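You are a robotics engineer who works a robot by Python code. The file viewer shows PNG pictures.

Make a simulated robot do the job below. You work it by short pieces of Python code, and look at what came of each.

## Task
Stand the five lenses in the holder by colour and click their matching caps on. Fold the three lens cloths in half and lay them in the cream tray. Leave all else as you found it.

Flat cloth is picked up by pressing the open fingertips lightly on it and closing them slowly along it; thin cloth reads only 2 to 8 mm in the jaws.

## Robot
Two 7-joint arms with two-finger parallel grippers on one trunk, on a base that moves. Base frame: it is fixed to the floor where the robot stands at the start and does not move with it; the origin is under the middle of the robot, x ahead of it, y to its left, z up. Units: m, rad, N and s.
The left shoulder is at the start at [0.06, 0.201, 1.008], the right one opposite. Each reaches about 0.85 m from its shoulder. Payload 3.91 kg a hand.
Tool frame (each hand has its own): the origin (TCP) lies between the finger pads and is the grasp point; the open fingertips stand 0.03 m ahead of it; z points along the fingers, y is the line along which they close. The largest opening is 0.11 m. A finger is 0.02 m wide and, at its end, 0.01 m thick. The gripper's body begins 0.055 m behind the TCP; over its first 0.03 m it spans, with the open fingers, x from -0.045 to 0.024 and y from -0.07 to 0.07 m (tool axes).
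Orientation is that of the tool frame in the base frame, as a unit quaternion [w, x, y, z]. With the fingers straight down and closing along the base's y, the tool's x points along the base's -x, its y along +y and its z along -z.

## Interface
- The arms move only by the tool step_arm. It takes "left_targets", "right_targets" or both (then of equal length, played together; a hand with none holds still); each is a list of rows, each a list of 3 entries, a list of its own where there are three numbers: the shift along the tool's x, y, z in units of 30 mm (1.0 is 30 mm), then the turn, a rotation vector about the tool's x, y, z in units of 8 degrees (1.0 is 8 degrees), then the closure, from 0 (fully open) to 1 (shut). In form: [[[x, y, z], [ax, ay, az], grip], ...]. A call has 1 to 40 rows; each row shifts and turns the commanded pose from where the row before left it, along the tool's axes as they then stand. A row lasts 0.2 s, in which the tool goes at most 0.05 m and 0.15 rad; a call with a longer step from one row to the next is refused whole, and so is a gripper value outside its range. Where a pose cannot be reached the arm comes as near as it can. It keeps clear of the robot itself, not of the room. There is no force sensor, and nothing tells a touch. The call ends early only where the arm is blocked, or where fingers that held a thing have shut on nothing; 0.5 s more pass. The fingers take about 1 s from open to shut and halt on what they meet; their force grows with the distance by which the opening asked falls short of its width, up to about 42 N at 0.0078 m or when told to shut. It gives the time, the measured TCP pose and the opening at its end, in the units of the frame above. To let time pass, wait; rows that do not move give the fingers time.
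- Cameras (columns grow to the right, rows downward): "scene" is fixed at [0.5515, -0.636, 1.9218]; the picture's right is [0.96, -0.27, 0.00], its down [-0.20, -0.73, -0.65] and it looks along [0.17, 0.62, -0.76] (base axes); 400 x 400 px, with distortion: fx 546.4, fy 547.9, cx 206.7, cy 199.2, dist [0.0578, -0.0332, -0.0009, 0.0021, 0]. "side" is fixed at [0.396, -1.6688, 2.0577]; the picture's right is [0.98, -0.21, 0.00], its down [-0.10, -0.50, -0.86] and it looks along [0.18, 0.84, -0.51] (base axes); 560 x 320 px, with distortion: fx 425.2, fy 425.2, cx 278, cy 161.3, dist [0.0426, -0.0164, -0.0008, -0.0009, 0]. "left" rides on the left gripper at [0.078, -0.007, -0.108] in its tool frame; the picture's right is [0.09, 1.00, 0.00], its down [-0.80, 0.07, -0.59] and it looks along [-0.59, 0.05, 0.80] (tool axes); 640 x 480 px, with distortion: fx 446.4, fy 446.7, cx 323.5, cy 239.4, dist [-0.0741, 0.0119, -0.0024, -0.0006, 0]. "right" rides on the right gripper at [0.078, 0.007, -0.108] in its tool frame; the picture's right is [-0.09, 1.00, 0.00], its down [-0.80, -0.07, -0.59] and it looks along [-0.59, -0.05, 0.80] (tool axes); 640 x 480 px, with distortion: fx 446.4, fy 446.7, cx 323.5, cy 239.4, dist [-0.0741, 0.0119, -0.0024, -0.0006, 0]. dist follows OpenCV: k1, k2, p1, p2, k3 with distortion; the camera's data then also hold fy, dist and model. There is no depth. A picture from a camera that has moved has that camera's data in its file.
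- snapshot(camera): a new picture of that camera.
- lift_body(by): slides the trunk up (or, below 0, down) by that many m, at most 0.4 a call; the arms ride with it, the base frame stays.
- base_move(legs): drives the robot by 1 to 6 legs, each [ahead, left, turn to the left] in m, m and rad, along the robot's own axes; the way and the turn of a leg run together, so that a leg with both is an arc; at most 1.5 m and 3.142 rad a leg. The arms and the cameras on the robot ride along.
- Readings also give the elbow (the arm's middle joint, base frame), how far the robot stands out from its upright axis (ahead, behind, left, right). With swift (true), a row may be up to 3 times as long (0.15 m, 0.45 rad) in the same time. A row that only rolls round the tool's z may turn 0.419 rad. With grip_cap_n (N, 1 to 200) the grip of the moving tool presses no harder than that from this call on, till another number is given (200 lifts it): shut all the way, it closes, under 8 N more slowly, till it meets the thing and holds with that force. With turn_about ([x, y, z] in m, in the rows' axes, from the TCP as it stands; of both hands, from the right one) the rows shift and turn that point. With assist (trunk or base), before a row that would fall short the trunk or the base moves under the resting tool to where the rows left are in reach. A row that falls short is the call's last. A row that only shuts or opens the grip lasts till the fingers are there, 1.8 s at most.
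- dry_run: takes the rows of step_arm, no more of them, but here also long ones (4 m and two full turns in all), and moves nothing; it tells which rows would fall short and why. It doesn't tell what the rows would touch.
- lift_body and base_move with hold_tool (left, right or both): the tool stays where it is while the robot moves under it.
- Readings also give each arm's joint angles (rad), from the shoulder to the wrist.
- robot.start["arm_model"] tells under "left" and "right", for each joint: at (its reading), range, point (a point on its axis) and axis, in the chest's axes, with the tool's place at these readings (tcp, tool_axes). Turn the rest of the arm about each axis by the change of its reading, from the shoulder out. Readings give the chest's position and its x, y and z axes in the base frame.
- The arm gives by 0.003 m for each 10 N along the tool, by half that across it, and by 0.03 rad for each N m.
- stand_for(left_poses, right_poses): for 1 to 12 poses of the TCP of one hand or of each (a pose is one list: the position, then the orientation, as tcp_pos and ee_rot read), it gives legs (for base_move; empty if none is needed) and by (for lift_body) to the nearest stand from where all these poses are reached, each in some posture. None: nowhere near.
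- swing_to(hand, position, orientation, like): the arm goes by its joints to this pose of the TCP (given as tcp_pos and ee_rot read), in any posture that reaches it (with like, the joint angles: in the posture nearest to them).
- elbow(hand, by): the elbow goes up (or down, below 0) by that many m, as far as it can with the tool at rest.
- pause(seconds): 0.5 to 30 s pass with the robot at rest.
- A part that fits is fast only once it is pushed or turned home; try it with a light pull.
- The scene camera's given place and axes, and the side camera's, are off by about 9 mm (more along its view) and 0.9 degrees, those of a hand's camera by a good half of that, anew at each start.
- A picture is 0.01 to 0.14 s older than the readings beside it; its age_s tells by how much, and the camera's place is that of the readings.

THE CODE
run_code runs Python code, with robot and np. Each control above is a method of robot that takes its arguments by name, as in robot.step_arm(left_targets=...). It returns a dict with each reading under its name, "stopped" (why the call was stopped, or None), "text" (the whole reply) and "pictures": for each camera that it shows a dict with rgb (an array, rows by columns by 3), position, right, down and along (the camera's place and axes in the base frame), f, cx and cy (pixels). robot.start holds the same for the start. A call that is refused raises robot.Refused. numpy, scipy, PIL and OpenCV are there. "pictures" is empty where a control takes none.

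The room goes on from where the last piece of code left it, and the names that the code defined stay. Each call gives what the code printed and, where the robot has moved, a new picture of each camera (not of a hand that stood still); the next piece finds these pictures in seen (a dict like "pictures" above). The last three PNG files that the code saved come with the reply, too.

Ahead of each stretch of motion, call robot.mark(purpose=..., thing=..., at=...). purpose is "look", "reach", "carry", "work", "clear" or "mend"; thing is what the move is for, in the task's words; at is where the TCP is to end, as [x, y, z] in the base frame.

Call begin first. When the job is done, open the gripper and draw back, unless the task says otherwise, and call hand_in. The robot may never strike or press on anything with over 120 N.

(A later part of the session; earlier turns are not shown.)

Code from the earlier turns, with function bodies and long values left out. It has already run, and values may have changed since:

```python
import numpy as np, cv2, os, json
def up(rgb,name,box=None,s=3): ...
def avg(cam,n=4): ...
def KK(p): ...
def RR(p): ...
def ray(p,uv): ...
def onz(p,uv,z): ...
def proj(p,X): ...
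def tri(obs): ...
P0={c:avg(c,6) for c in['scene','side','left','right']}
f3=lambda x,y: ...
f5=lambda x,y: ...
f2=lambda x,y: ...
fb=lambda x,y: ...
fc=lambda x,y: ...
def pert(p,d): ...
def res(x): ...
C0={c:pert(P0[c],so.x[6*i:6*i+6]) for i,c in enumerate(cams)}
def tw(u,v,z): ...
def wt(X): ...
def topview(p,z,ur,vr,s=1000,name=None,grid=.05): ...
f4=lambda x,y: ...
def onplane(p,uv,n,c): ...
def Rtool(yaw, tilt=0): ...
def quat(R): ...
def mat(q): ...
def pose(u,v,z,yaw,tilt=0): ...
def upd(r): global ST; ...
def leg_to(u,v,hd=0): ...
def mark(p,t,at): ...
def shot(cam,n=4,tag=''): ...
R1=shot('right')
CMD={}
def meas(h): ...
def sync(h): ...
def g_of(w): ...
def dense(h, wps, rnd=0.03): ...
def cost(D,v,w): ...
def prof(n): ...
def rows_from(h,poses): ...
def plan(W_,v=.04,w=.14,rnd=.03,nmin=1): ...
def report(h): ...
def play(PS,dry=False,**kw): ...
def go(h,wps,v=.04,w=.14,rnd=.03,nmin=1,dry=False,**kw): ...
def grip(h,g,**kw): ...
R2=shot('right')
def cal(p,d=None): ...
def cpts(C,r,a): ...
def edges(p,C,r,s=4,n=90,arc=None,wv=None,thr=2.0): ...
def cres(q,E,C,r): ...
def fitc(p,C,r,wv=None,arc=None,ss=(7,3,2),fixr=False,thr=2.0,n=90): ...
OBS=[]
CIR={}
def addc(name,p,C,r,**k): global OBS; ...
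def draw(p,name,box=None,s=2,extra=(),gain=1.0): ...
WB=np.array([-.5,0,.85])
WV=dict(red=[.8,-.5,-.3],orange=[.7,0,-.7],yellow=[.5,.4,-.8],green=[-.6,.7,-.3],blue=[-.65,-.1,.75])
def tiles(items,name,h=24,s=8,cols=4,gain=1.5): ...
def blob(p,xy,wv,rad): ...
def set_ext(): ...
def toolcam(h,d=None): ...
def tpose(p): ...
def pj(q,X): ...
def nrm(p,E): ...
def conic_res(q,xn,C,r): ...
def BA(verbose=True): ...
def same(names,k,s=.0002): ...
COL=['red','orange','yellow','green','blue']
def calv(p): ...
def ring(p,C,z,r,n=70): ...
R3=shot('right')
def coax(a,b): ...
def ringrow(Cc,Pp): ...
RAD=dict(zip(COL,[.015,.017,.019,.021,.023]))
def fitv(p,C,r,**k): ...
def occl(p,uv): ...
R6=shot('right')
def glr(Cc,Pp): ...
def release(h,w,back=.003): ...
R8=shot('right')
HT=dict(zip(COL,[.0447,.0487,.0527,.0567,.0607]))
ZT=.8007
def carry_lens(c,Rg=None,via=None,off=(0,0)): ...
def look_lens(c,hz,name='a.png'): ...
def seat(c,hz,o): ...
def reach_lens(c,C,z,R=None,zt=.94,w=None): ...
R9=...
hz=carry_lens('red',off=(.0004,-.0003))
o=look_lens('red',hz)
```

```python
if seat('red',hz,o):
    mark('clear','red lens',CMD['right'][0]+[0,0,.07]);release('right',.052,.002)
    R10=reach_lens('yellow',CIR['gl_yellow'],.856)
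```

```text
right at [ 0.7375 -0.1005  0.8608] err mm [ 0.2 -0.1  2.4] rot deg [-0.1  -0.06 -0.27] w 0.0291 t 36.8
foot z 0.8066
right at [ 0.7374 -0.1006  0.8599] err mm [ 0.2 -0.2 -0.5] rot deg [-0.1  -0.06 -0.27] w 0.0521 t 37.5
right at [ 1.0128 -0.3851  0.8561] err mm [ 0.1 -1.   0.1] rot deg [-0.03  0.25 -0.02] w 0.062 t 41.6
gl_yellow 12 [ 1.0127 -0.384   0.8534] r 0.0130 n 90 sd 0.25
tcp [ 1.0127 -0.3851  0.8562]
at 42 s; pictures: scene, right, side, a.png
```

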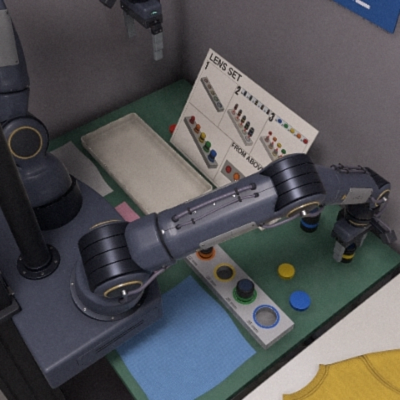

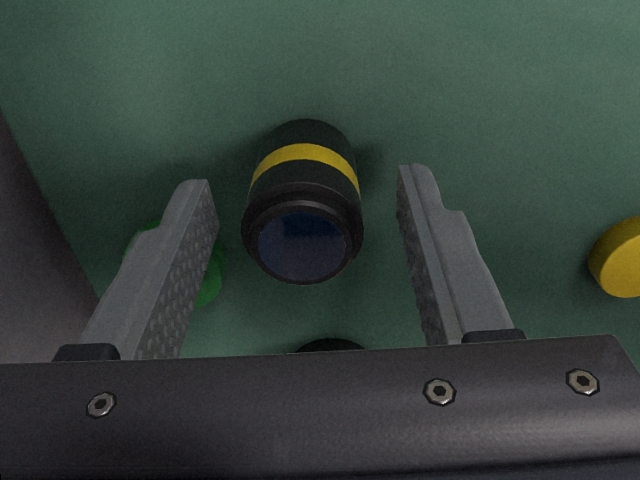

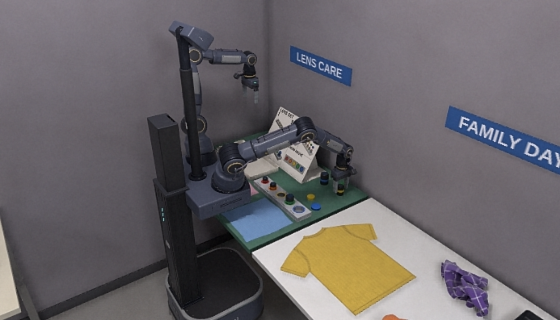

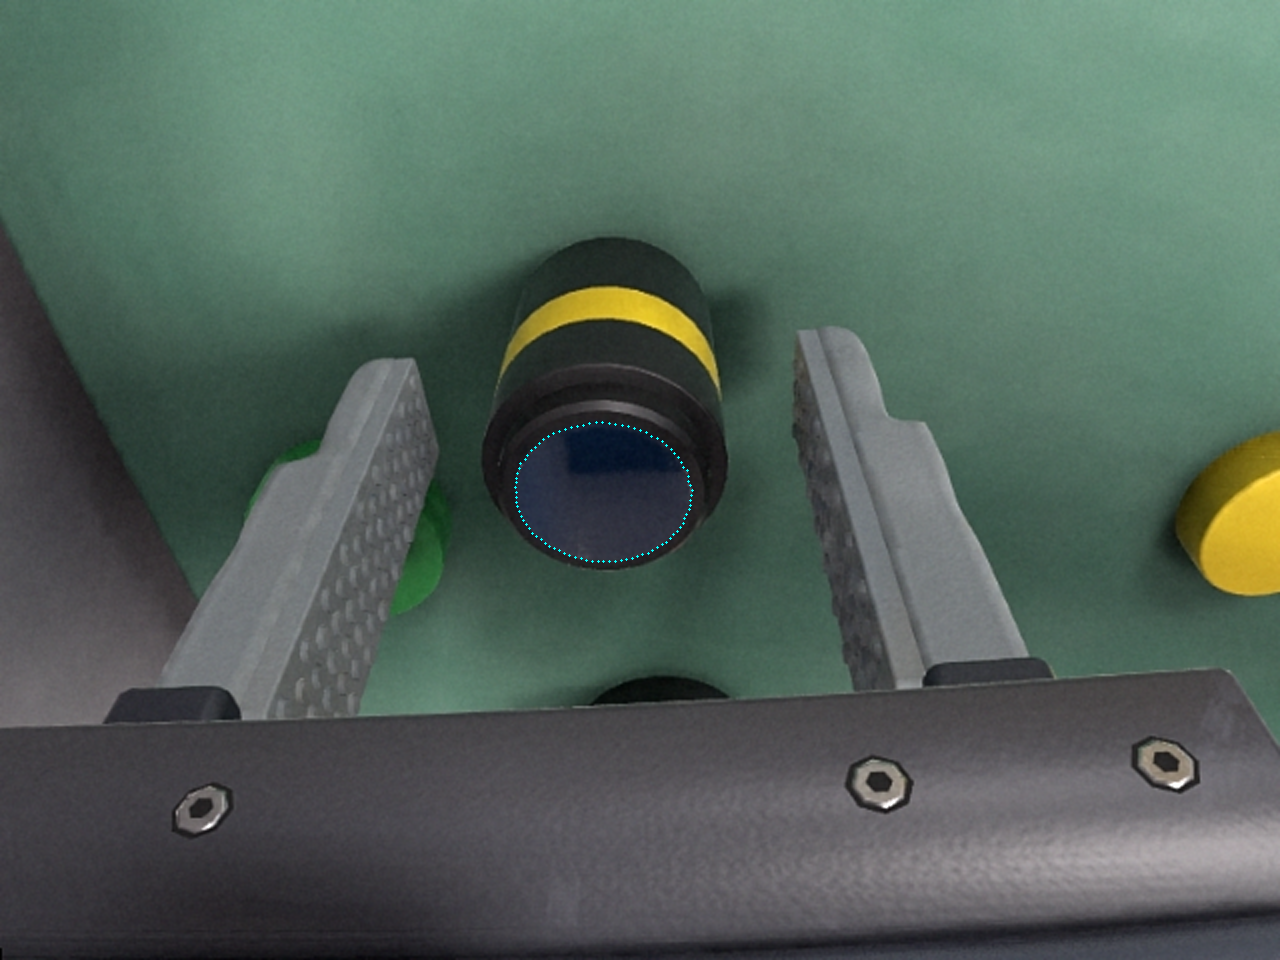

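```python
hz=carry_lens('yellow',off=(.0004,-.0003))
o=look_lens('yellow',hz)
tiles([(P0['scene'],(388,24)),(P0['side'],(350,80))],'b.png',h=24,s=10,cols=2)
```

```text
right at [ 1.0119 -0.3847  0.857 ] err mm [-0.8 -0.7  1. ] rot deg [ 0.06 -0.1   0.14] w 0.0372 t 43.6
right at [ 0.7367 -0.2488  0.8867] err mm [-0.1  0.1 -0.1] rot deg [ 0.06 -0.1  -0.02] w 0.0372 t 47.4
tcp [ 0.7366 -0.2488  0.8867] foot z 0.8304
glass [ 0.7366 -0.2483  0.8831] r 0.0130 sd 0.16 n 90
band [ 0.7366 -0.2479  0.8514] r 0.0192 sd 0.16 n 89
ring [ 0.7364 -0.2486  0.8257] r 0.0261 sd 0.11 n 90
0 origin 364 0
1 origin 326 56
at 47 s; pictures: scene, right, side, a.png, b.png
```

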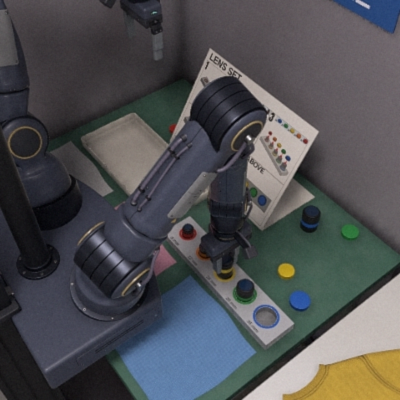

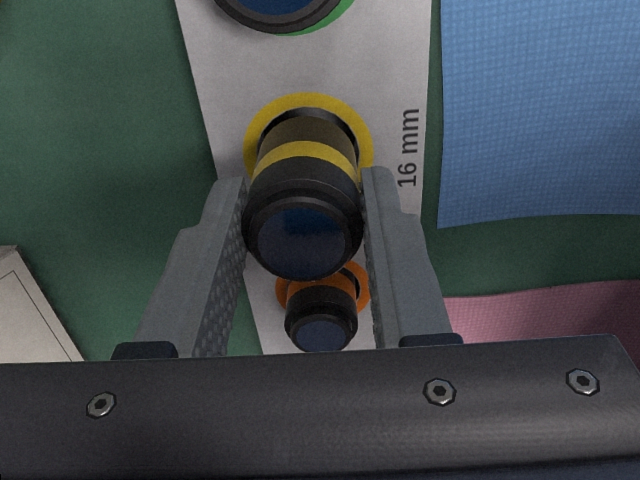

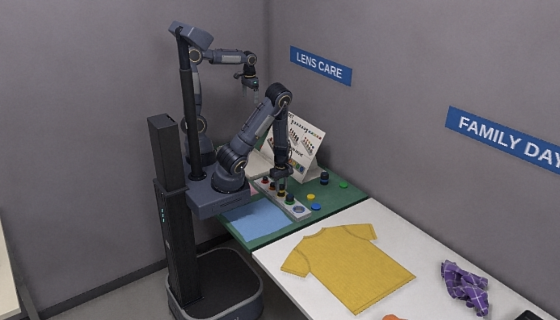

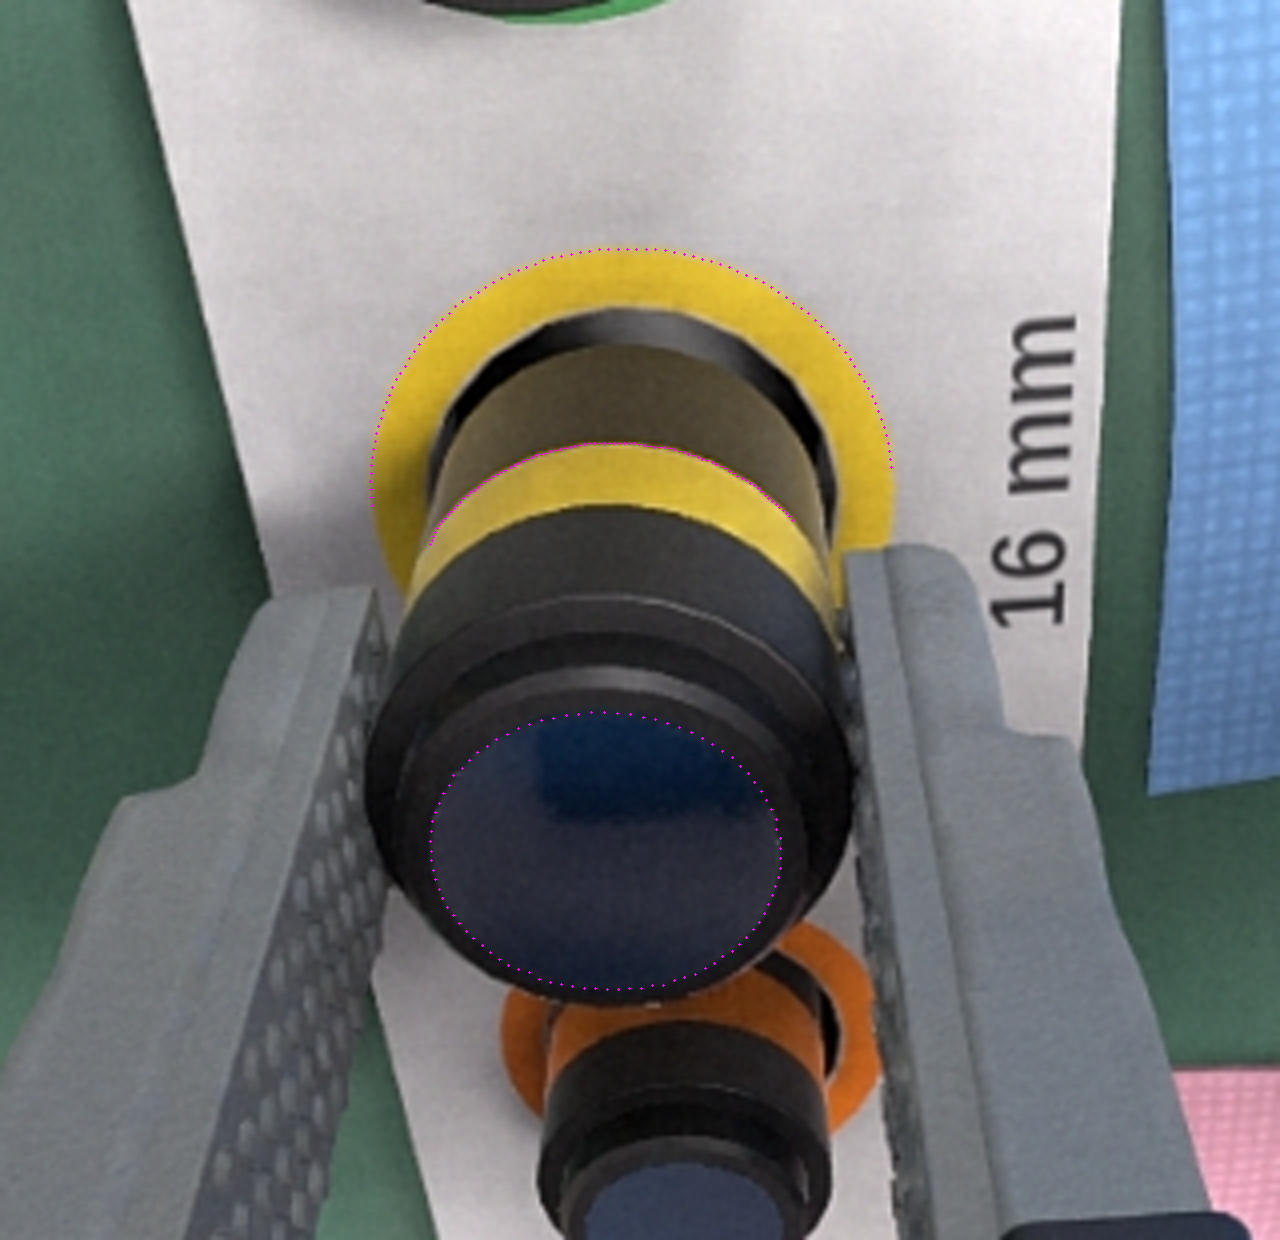

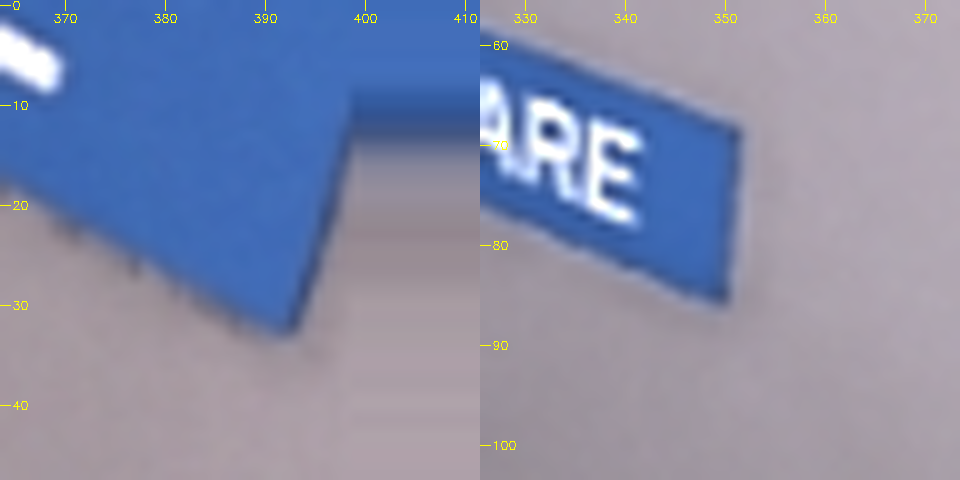

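```python
X,e=tri([(C0['scene'],(392.6,33.2)),(C0['side'],(350.2,86.2))]);print('wall',wt(X),e)
print('card corner',wt(tri([(calv(R1),f3(853,237)),(calv(R2),f2(452,-3)),(calv(R3),f2(316,6))])[0]),wt(onz(calv(R3),f2(316,6),.803)))
nS=tw(1,0,-.58)
print('card edge',[wt(onplane(calv(R1),a,nS,nS@tw(.905,0,.803))) for a in[(284.5,80),(284.5,200),(285,350)]])
Cb=fitv(R1,[*CIR['gl_blue'][:2],ZT+HT['blue']],.017,wv=WB,thr=.7)[0];print(wt(Cb))
if seat('yellow',hz,o):
    mark('clear','yellow lens',CMD['right'][0]+[0,0,.07]);release('right',.060,.002)
    RB=Rtool(90,8);T=np.array([Cb[0],Cb[1],.844])-RB[:,2]*.015;print(wt(T))
    h='right';p=CMD[h][0];mark('reach','blue lens',T)
    wp=[([p[0],p[1],.94],),(T+tw(0,-.012,.08),RB,g_of(.068)),(T,)]
    go(h,wp,dry=True)
    go(h,wp,rnd=.02)
    R11=shot(h);addc('gl_blue',R11,Cb,.017,wv=WB,thr=.7,ss=(12,6,3,2));print('tcp',wt(tpose(R11)[0]))
    draw(R11,'a.png',None,2,gain=1.5)
```

```text
wall [ 1.1335 -0.2638  1.3198] [array([-0.1,  0.1]), array([ 0., -0.])]
card corner [ 0.8968 -0.1938  0.8232] [ 0.9025 -0.1957  0.803 ]
card edge [array([ 0.9044, -0.1965,  0.802 ]), array([ 0.9756, -0.1975,  0.9248]), array([ 1.0434, -0.1985,  1.0416])]
[ 1.0114 -0.2591  0.8614]
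right at [ 0.7366 -0.2495  0.8632] err mm [ 0.  -0.4  2.3] rot deg [-0.1  -0.06 -0.02] w 0.0375 t 48.6
foot z 0.8069
right at [ 0.7365 -0.2495  0.8625] err mm [-0.1 -0.4 -0.4] rot deg [-0.1  -0.06 -0.02] w 0.0605 t 49.3
[ 1.0114 -0.2612  0.8589]
every row is in reach
right at [ 1.0116 -0.2617  0.8587] err mm [ 0.1 -0.5 -0.2] rot deg [-0.14 -0.01  0.11] w 0.0682 t 52.4
gl_blue 14 [ 1.0116 -0.2585  0.8614] r 0.0169 n 89 sd 0.25
tcp [ 1.0116 -0.2615  0.8587]
at 52 s; pictures: scene, right, side, a.png
```

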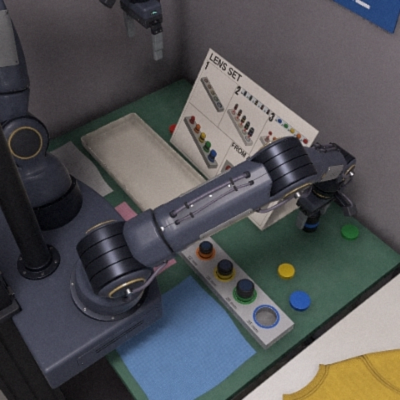

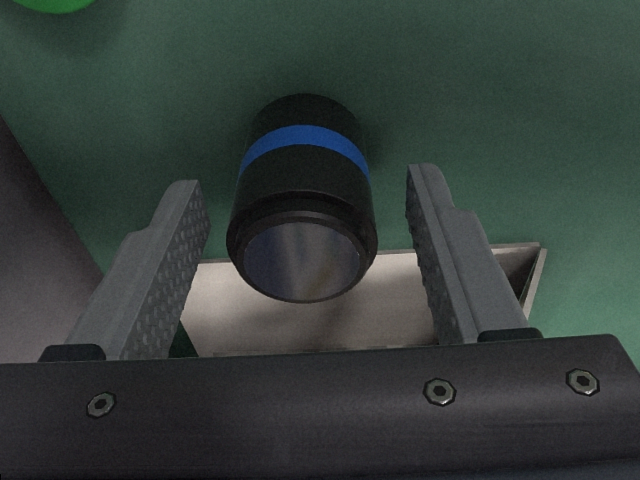

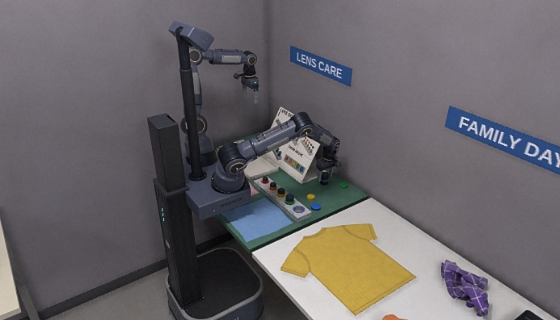

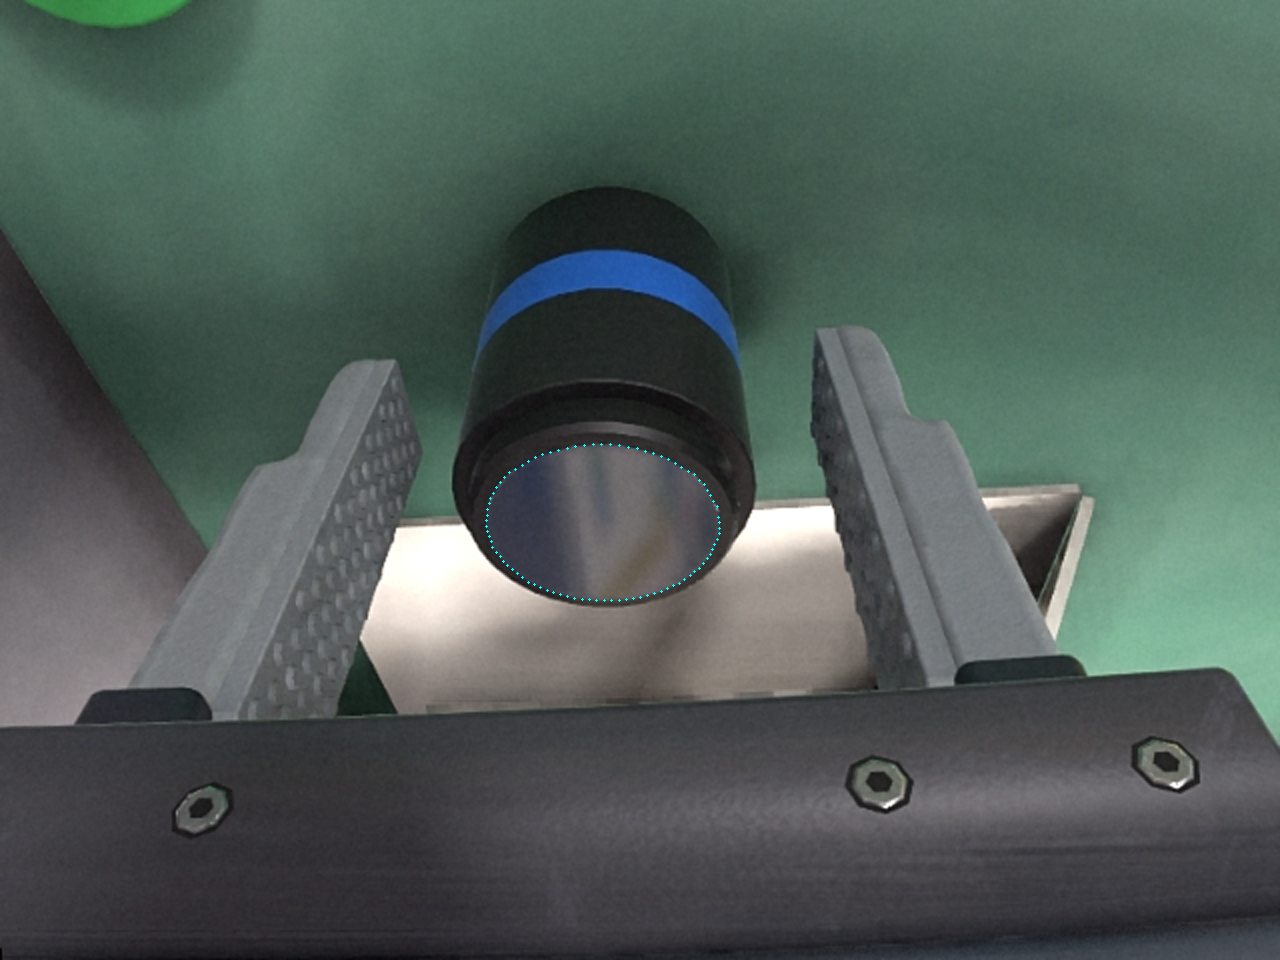

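```python
p=CMD['right'][0]
hz=carry_lens('blue',via=[(p+tw(-.005,-.015,.06),),(tw(.7365,-.399,.925),)],off=(.0002,-.0028))
o=look_lens('blue',hz)
```

```text
right at [ 1.0112 -0.2619  0.8596] err mm [-0.3 -0.7  0.7] rot deg [0.11 0.02 0.11] w 0.0456 t 54.3
right at [ 0.7359 -0.3993  0.889 ] err mm [-0.8 -0.1 -0.4] rot deg [-0.12  0.15  0.03] w 0.0456 t 57.1
tcp [ 0.736  -0.3991  0.8892] foot z 0.8303
glass [ 0.7359 -0.3959  0.891 ] r 0.0170 sd 0.20 n 89
band [ 0.7359 -0.3955  0.8513] r 0.0232 sd 0.13 n 90
ring [ 0.7365 -0.3958  0.8257] r 0.0301 sd 0.12 n 90
at 57 s; pictures: scene, right, side, a.png
```

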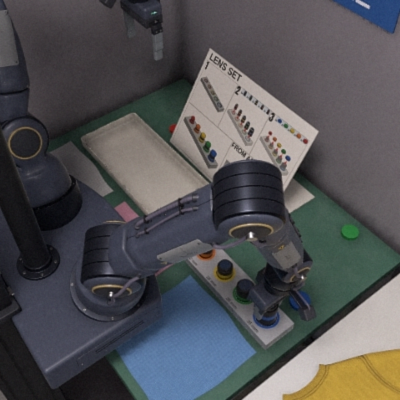

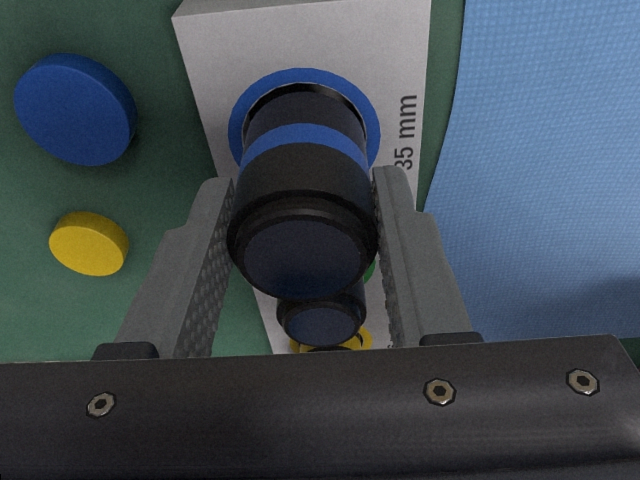

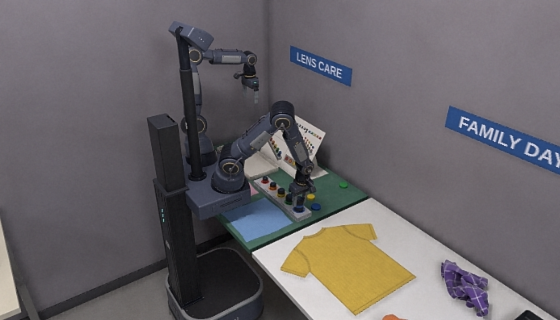

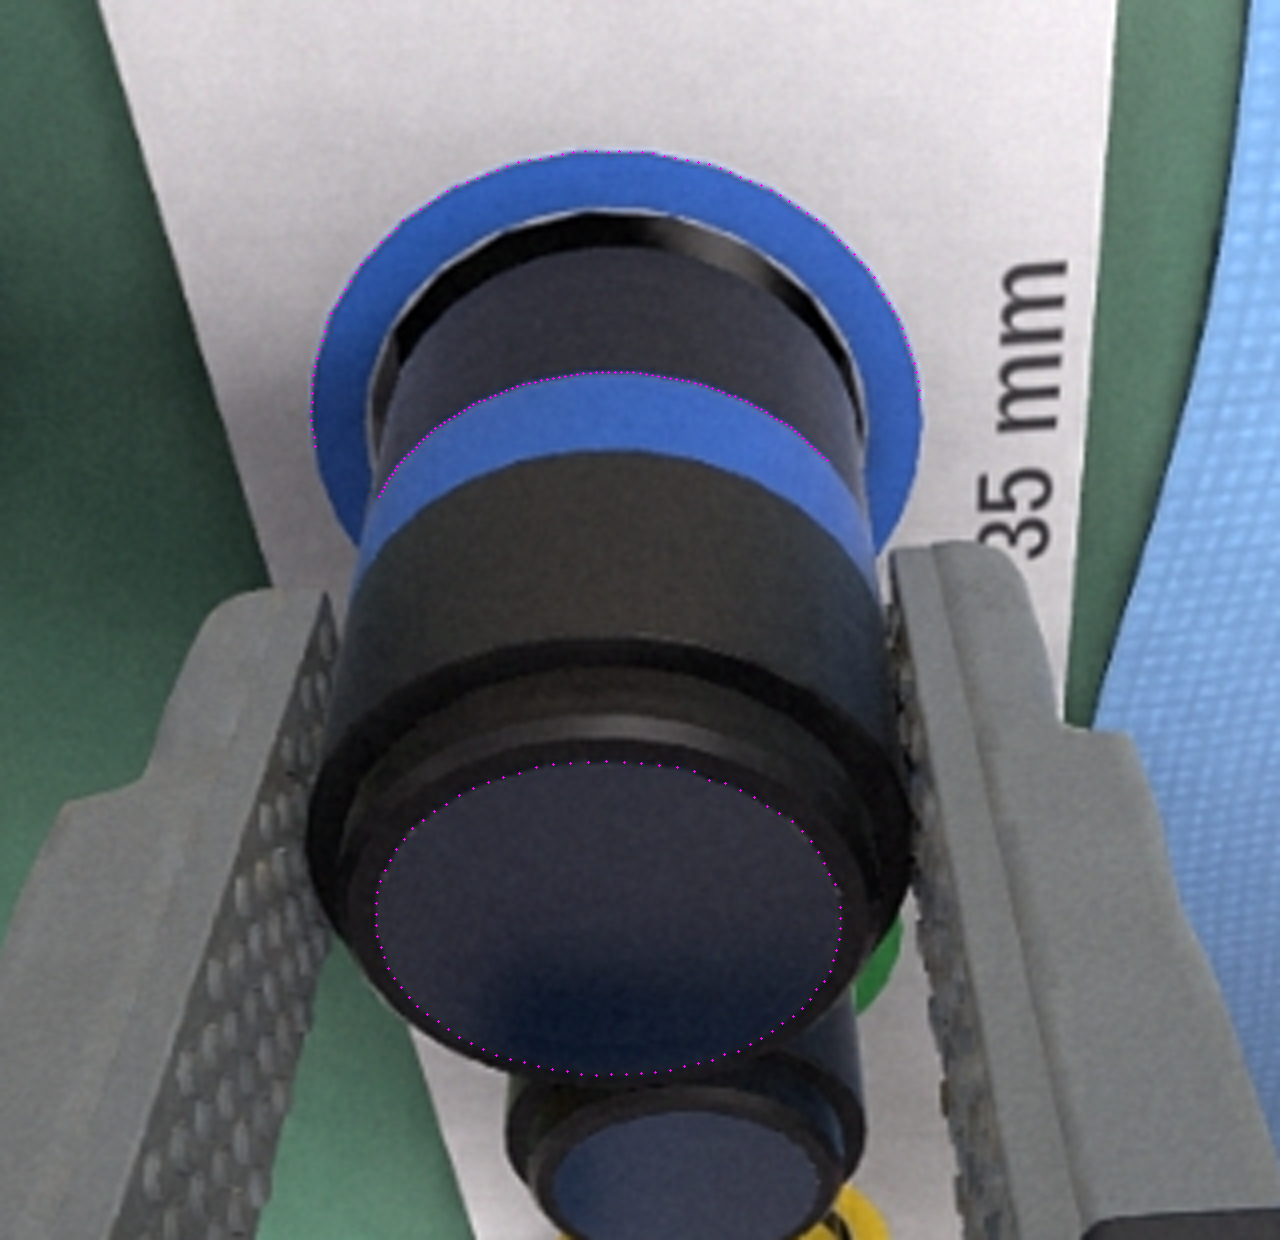

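```python
pB=o[0]
addc('cap_blue',pB,CIR['cap_blue'][:3],.0237);addc('cap_yellow',pB,CIR['cap_yellow'][:3],.0198)
addc('ring_blue',pB,CIR['ring_blue'][:3],.030,wv=WV['blue'],arc=(185,355))
addc('cap_green',R11,CIR['cap_green'][:3],.0217,fixr=True)
BA()
CAPR={c:RAD[c]+.0008 for c in COL}
def reach_cap(h,c,wps,C,w=None):
    mark('reach',c+' cap',wps[-1][0]);go(h,wps,rnd=.02)
    q=shot(h);addc('cap_'+c,q,[C[0],C[1],.811],CAPR[c],ss=(10,5,3,2));print('tcp',wt(tpose(q)[0]));draw(q,'a.png',None,2,gain=1.3);return q
if seat('blue',hz,o):
    mark('clear','blue lens',CMD['right'][0]+[0,0,.06]);release('right',.066,.002)
    C=CIR['cap_blue'];p=CMD['right'][0]
    R12=reach_cap('right','blue',[([p[0],p[1],.925],),([C[0],C[1],.915],Rtool(90),g_of(.064)),([C[0],C[1],.8325],)],C)
```

```text
cap_blue 15 [ 0.8346 -0.4068  0.811 ] r 0.0239 n 86 sd 0.20
cap_yellow 15 [ 0.8658 -0.3275  0.811 ] r 0.0199 n 90 sd 0.13
ring_blue 15 [ 0.7365 -0.3958  0.8257] r 0.0301 n 90 sd 0.12
cap_green 14 [ 1.0761 -0.3404  0.811 ] r 0.0217 n 15 sd 0.23
cost 42.23754605740204
left [0. 0. 0. 0. 0. 0.] +- [0.005 0.005 0.005 0.008 0.008 0.008] [0.0012 0.01   0.03  ]
right [ 0.0063 -0.0065  0.0039 -0.009   0.0036 -0.0064] +- [0.0002 0.0004 0.0009 0.0013 0.0012 0.001 ] [0.0012 0.0098 0.0298]
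bot_green [ 0.861  -0.1348  0.8014] r 0.0210 +- [0.2 0.4 1.1]
cap_blue [ 0.8343 -0.4077  0.812 ] r 0.0237 +- [0.3 0.5 0.9]
cap_green [ 1.076  -0.3416  0.812 ] r 0.0218 +- [0.5 0.6 0.9]
cap_yellow [ 0.8655 -0.3285  0.8119] r 0.0198 +- [0.2 0.5 0.9]
gl_blue [ 1.0117 -0.2593  0.8618] r 0.0169 +- [0.4 0.5 0.9]
gl_green [ 0.861  -0.1348  0.8581] r 0.0150 +- [0.2 0.4 0.9]
gl_orange [ 0.8255 -0.065   0.8502] r 0.0110 +- [0.3 0.6 1.1]
gl_red [ 0.9077 -0.4151  0.8464] r 0.0090 +- [0.3 0.5 0.9]
gl_yellow [ 1.0126 -0.3845  0.8542] r 0.0130 +- [0.3 0.7 1. ]
ring_blue [ 0.7365 -0.3967  0.8266] r 0.0300 +- [0.3 0.5 0.9]
ring_green [ 0.7364 -0.3228  0.8265] r 0.0280 +- [0.2 0.5 0.9]
ring_orange [ 0.7363 -0.175   0.8265] r 0.0240 +- [0.3 0.5 0.9]
ring_red [ 0.7362 -0.1011  0.8265] r 0.0220 +- [0.3 0.5 0.9]
ring_yellow [ 0.7364 -0.2489  0.8265] r 0.0260 +- [0.2 0.5 0.9]
big: []
right at [ 0.7372 -0.3994  0.8656] err mm [-0.1 -0.3  1.9] rot deg [ 0.05  0.12 -0.04] w 0.0456 t 58.3
foot z 0.8067
right at [ 0.7369 -0.3993  0.8652] err mm [-0.4 -0.2 -0.5] rot deg [ 0.05  0.12 -0.04] w 0.0667 t 59.0
right at [ 0.834  -0.4082  0.8321] err mm [-0.3 -0.5 -0.4] rot deg [-0.16  0.03 -0.02] w 0.0635 t 61.1
cap_blue 16 [ 0.8341 -0.4072  0.811 ] r 0.0238 n 84 sd 0.29
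tcp [ 0.834  -0.4082  0.8321]
at 61 s; pictures: scene, right, side, a.png
```

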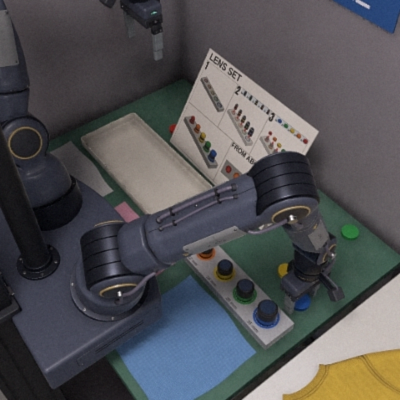

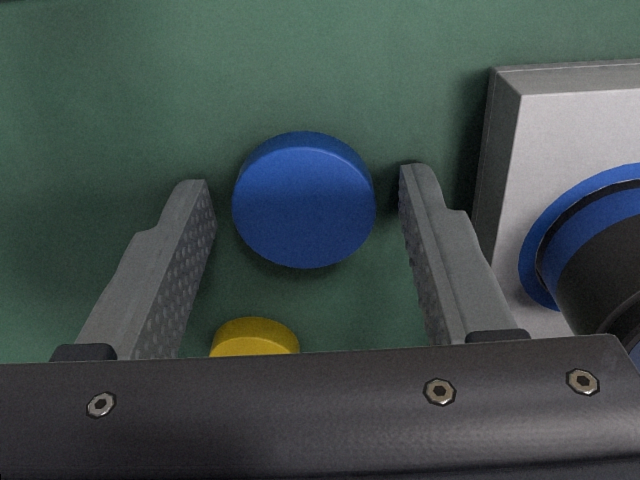

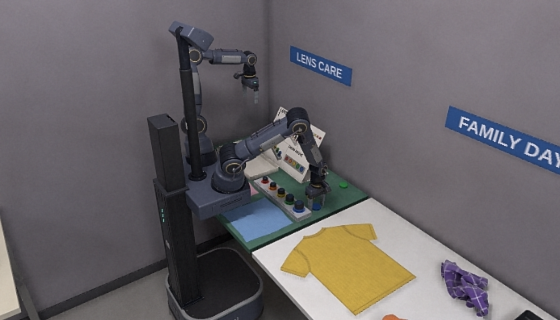

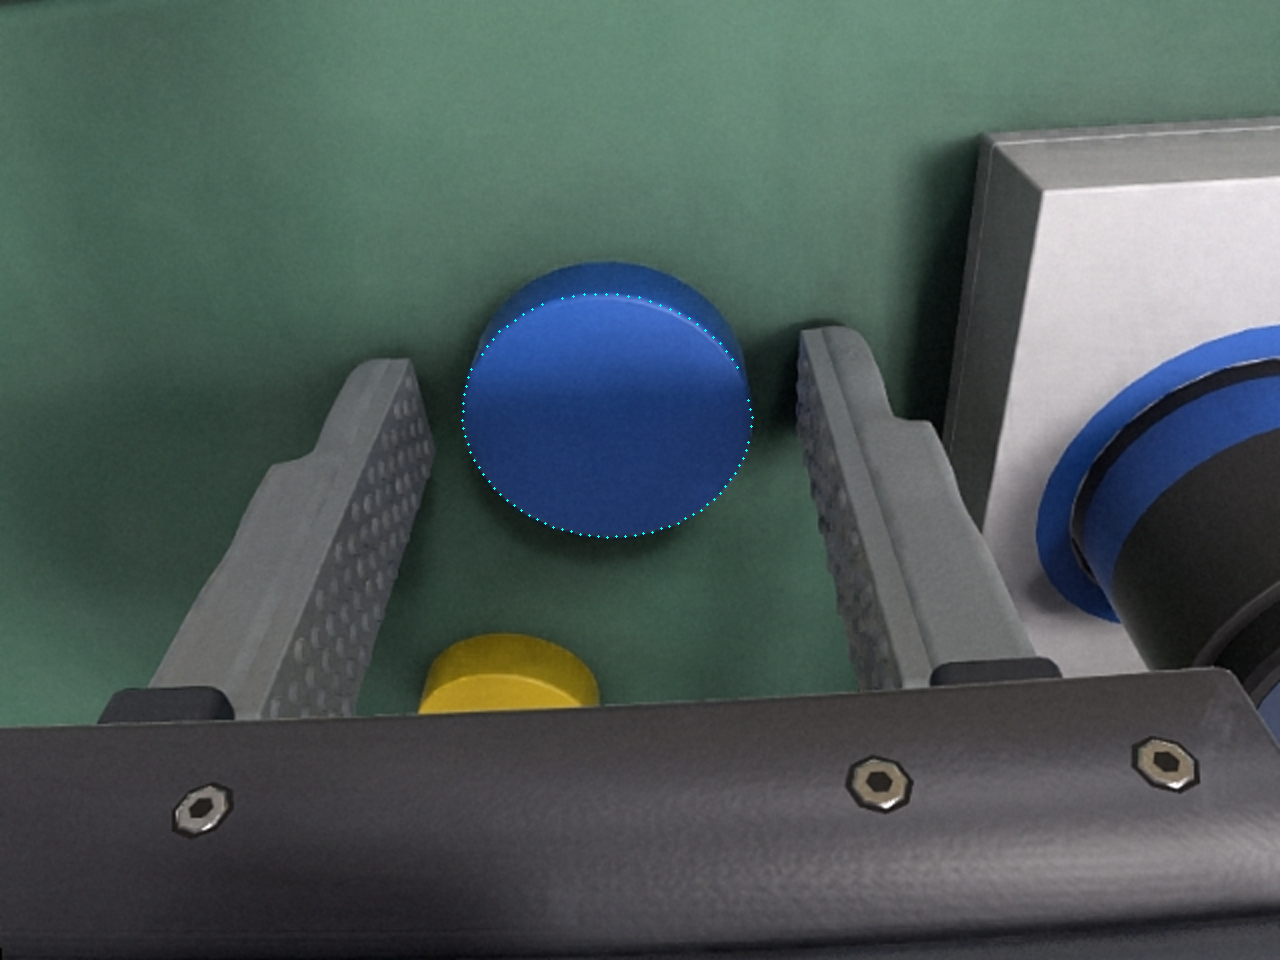

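```python
ZT=.8014;ZF=ZT+.006;HT={c:HT[c]-.0001 for c in COL}
OBS=[o_ for o_ in OBS if o_[1]['id']!=R12['id']]
for c,q in(('green',R3),('orange',R8),('red',R9),('yellow',R10),('blue',R11)):
    C=CIR['gl_'+c]
    print(c,round(C[2]-ZT,4),[np.round(wt(fitv(q,[C[0],C[1],ZT+dz],RAD[c]+.0002,wv=s*np.array(WV[c]),arc=(215,325),fixr=True,ss=(6,3,2))[0]-C[:3])[:2]*1e3,2) for dz,s in((.022,1),(.030,-1))])
def carry_cap(h,c,via=None,off=(0,0),R=None,N=30,up_=.012):
    r=grip(h,1,grip_cap_n=N);p=CMD[h][0];hz=meas(h)[0][2]-ZT
    C=CIR['ring_'+c];tgt=np.array([C[0],C[1],ZF+HT[c]+up_+hz])+tw(off[0],off[1],0)
    mark('carry',c+' cap',tgt-[0,0,up_+.007])
    wp=via or [([p[0],p[1],.888+hz],),([tgt[0],tgt[1],.893+hz],)]
    go(h,wp+[(tgt,R)],rnd=.02);return hz
def look_cap(h,c,hz,name='a.png',lens=True):
    p=shot(h);tp,Rt=tpose(p);zb=tp[2]-hz;C=CIR['ring_'+c];a0=0 if h=='right' else 180
    S_=lambda a,b:(a+a0,b+a0)
    t=fitv(p,[C[0],C[1],zb+.0106],CAPR[c],ss=(8,4,2),arc=S_(25,155),fixr=True)
    b=fitv(p,[t[0][0],t[0][1],zb+.0003],CAPR[c]+.0002,wv=WV[c],ss=(5,3,2),arc=S_(215,325),fixr=True)
    k=fitv(p,C[:3],C[3],wv=WV[c],arc=S_(205,335),fixr=True)
    l=fitv(p,[k[0][0],k[0][1],ZF+.022],RAD[c]+.0002,wv=WV[c],arc=S_(220,320),fixr=True,ss=(4,2,2))
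    print('tcp',wt(tp),'cap foot z',round(zb,4),'over shoulder',round(zb-(ZF+HT[c]-.0077),4))
    for n,a in(('cap top',t),('cap foot',b),('lens band',l),('ring',k)): print(n,wt(a[0]),'r %.4f sd %.2f n %d'%(a[1],a[3],len(a[2])))
    draw(p,name,(160,20,480,330),4,gain=1.5,extra=[t[2],b[2],k[2],l[2]]);return p,t[0],b[0],l[0],k[0]
hz=carry_cap('right','blue',off=(.0004,0))
o=look_cap('right','blue',hz)
```

```text
green 0.0567 [array([-0.22,  0.04]), array([0.27, 1.53])]
orange 0.0488 [array([-0.03, -0.01]), array([0.29, 1.57])]
red 0.045 [array([-0.05,  0.15]), array([0.31, 1.84])]
yellow 0.0528 [array([-0.06, -0.02]), array([0.27, 1.55])]
blue 0.0604 [array([-0.14, -0.18]), array([0.22, 1.76])]
right at [ 0.8342 -0.4086  0.8327] err mm [-0.1 -0.9  0.2] rot deg [ 0.06 -0.1  -0.02] w 0.0465 t 63.0
right at [ 0.7359 -0.3974  0.9111] err mm [-1.  -0.6 -0.2] rot deg [ 0.22 -0.13 -0.02] w 0.0465 t 64.8
tcp [ 0.7358 -0.3973  0.9111] cap foot z 0.8798 over shoulder 0.0195
cap top [ 0.7357 -0.3964  0.8904] r 0.0238 sd 0.27 n 88
cap foot [ 0.7355 -0.397   0.8801] r 0.0240 sd 0.20 n 90
lens band [ 0.7366 -0.3967  0.8294] r 0.0232 sd 0.13 n 90
ring [ 0.736  -0.3966  0.8266] r 0.0300 sd 0.10 n 90
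at 65 s; pictures: scene, right, side, a.png
```

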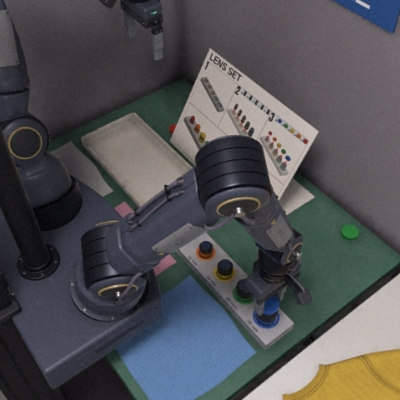

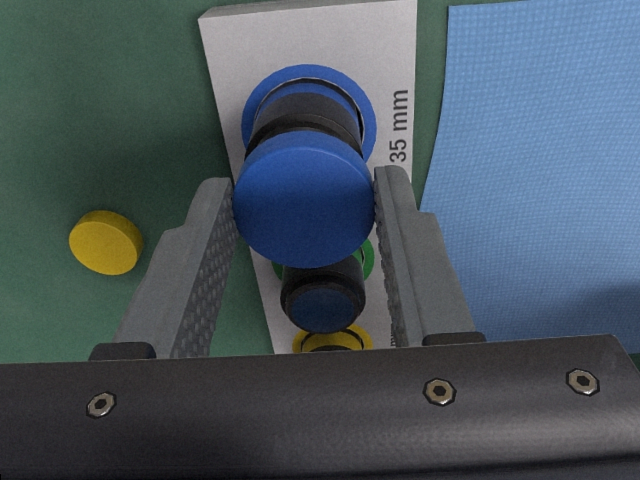

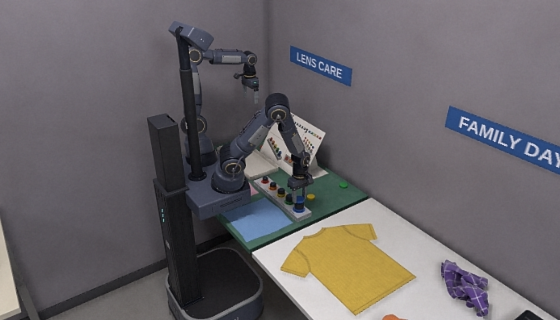

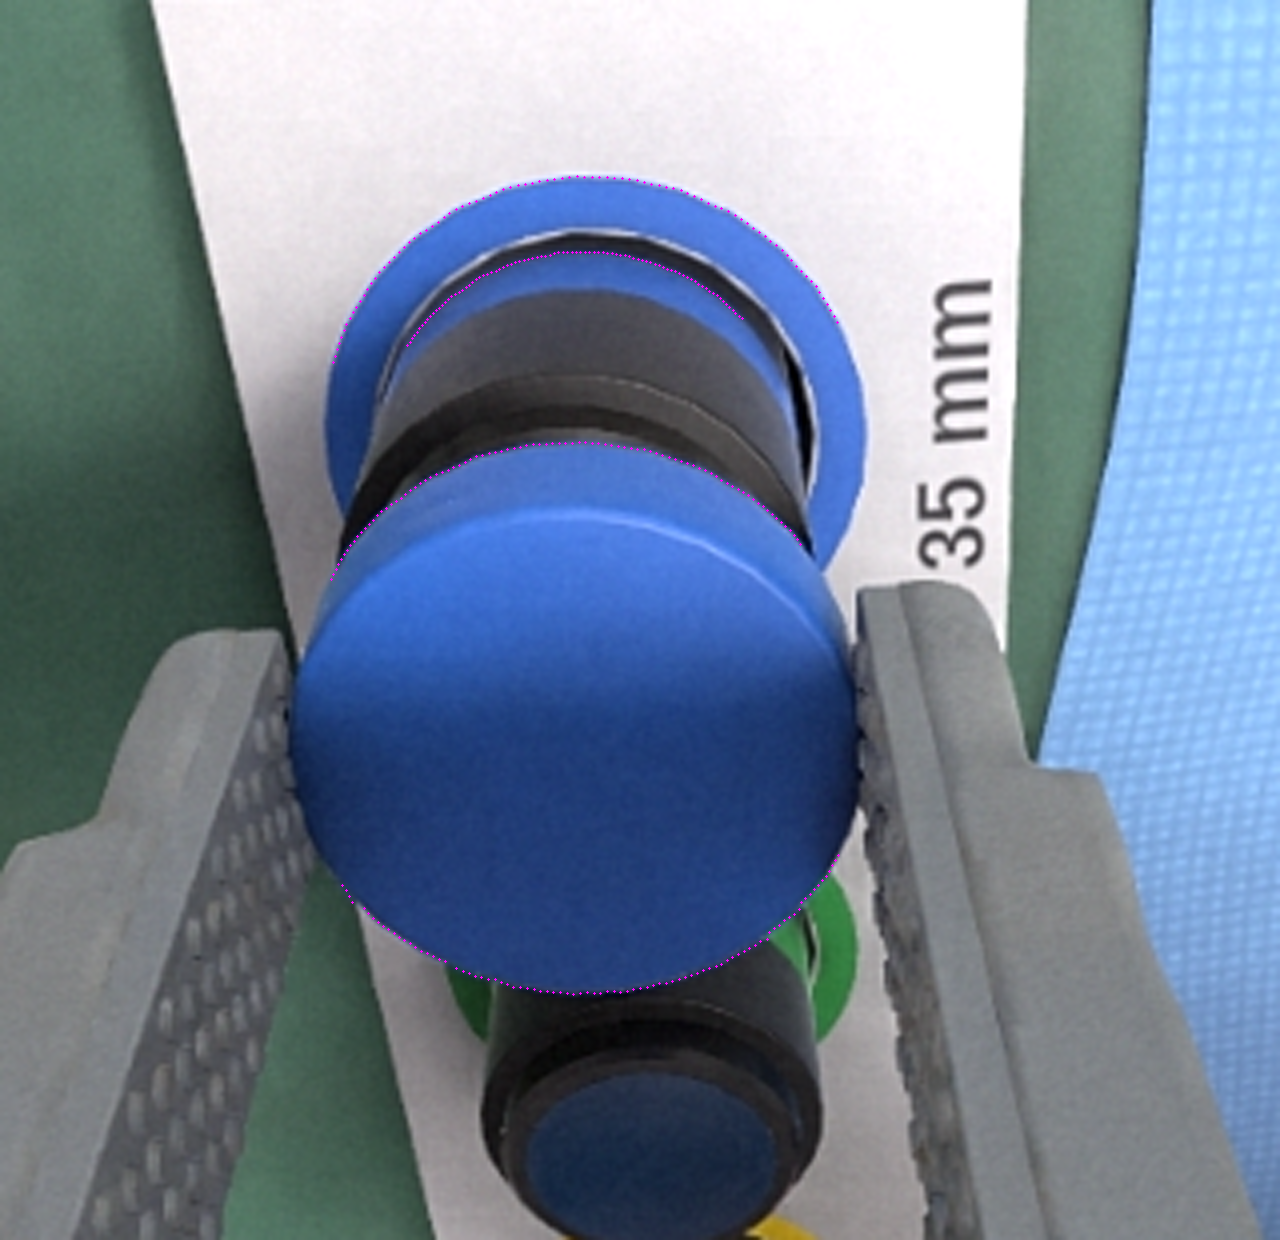

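```python
def capz(h,c,hz): 
    z=meas(h)[0][2]-hz-(ZF+HT[c]-.0077);f=(meas(h)[0][2]-CMD[h][0][2])/.0003
    print('  cap foot over shoulder mm %.1f, force about %.0f N'%(z*1e3,f));return z,f
p0,t,b,l,k=o;d=l-(t+b)/2;d[2]=0;p=CMD['right'][0]
mark('work','blue cap',p+d-[0,0,.0195])
go('right',[(p+d-[0,0,.004],),(p+d-[0,0,.0225],)],v=.008,rnd=.002);capz('right','blue',hz)
o2=look_cap('right','blue',hz)
```

```text
right at [ 0.7375 -0.3972  0.8956] err mm [-0.4 -0.5  6.8] rot deg [-0.1  -0.06 -0.02] w 0.0465 t 66.0
  cap foot over shoulder mm 4.0, force about 23 N
tcp [ 0.7375 -0.3971  0.8956] cap foot z 0.8643 over shoulder 0.004
cap top [ 0.7374 -0.3965  0.8749] r 0.0238 sd 0.27 n 89
cap foot [ 0.7373 -0.3969  0.8646] r 0.0240 sd 0.20 n 83
lens band [ 0.7371 -0.3967  0.8294] r 0.0232 sd 0.15 n 90
ring [ 0.7365 -0.3967  0.8266] r 0.0300 sd 0.10 n 90
at 66 s; pictures: scene, right, side, a.png
```

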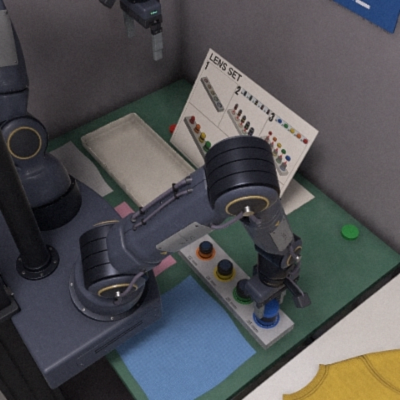

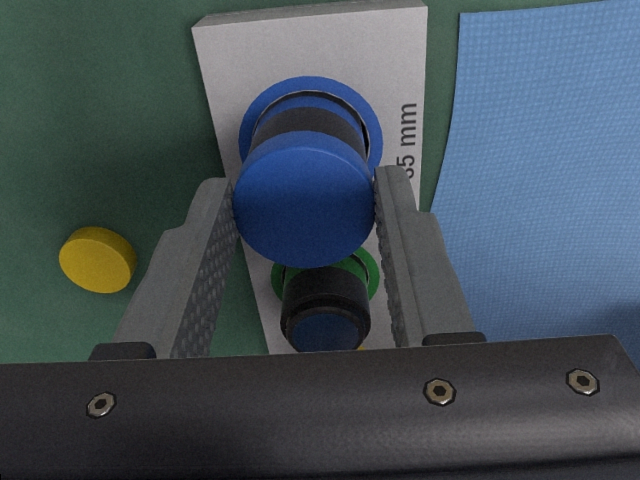

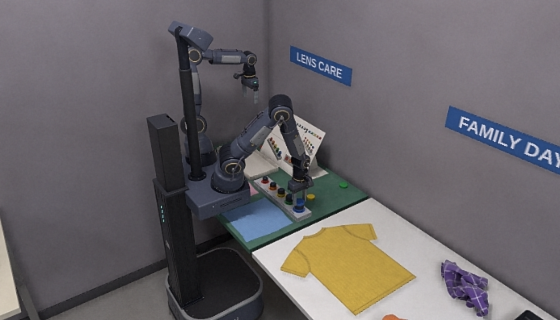

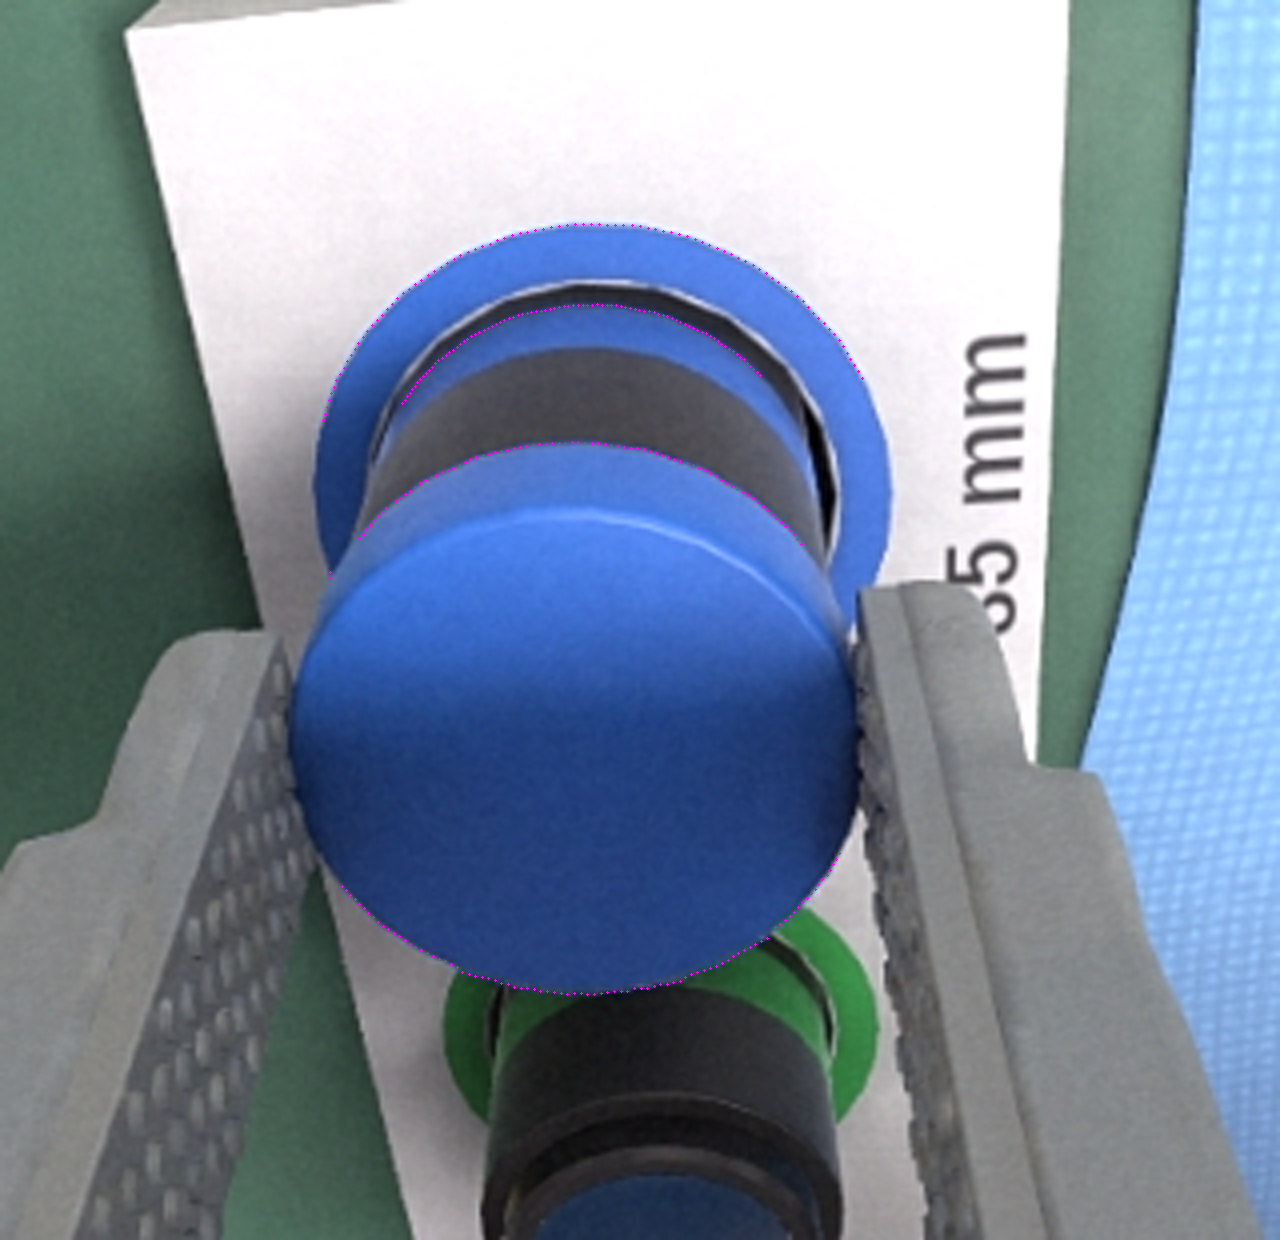

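```python
p=CMD['right'][0]
go('right',[(p-[0,0,.005],)],v=.003);capz('right','blue',hz)
o2=look_cap('right','blue',hz)
```

```text
right at [ 0.7373 -0.3974  0.8937] err mm [-0.7 -0.7  9.9] rot deg [-0.19 -0.13 -0.02] w 0.0468 t 66.6
  cap foot over shoulder mm 2.1, force about 33 N
tcp [ 0.7373 -0.3974  0.8937] cap foot z 0.8624 over shoulder 0.0021
cap top [ 0.7372 -0.3962  0.873 ] r 0.0238 sd 0.26 n 90
cap foot [ 0.7371 -0.397   0.8627] r 0.0240 sd 0.15 n 80
lens band [ 0.7371 -0.3966  0.8294] r 0.0232 sd 0.17 n 90
ring [ 0.7363 -0.3967  0.8266] r 0.0300 sd 0.12 n 90
at 67 s; pictures: scene, side, a.png
```

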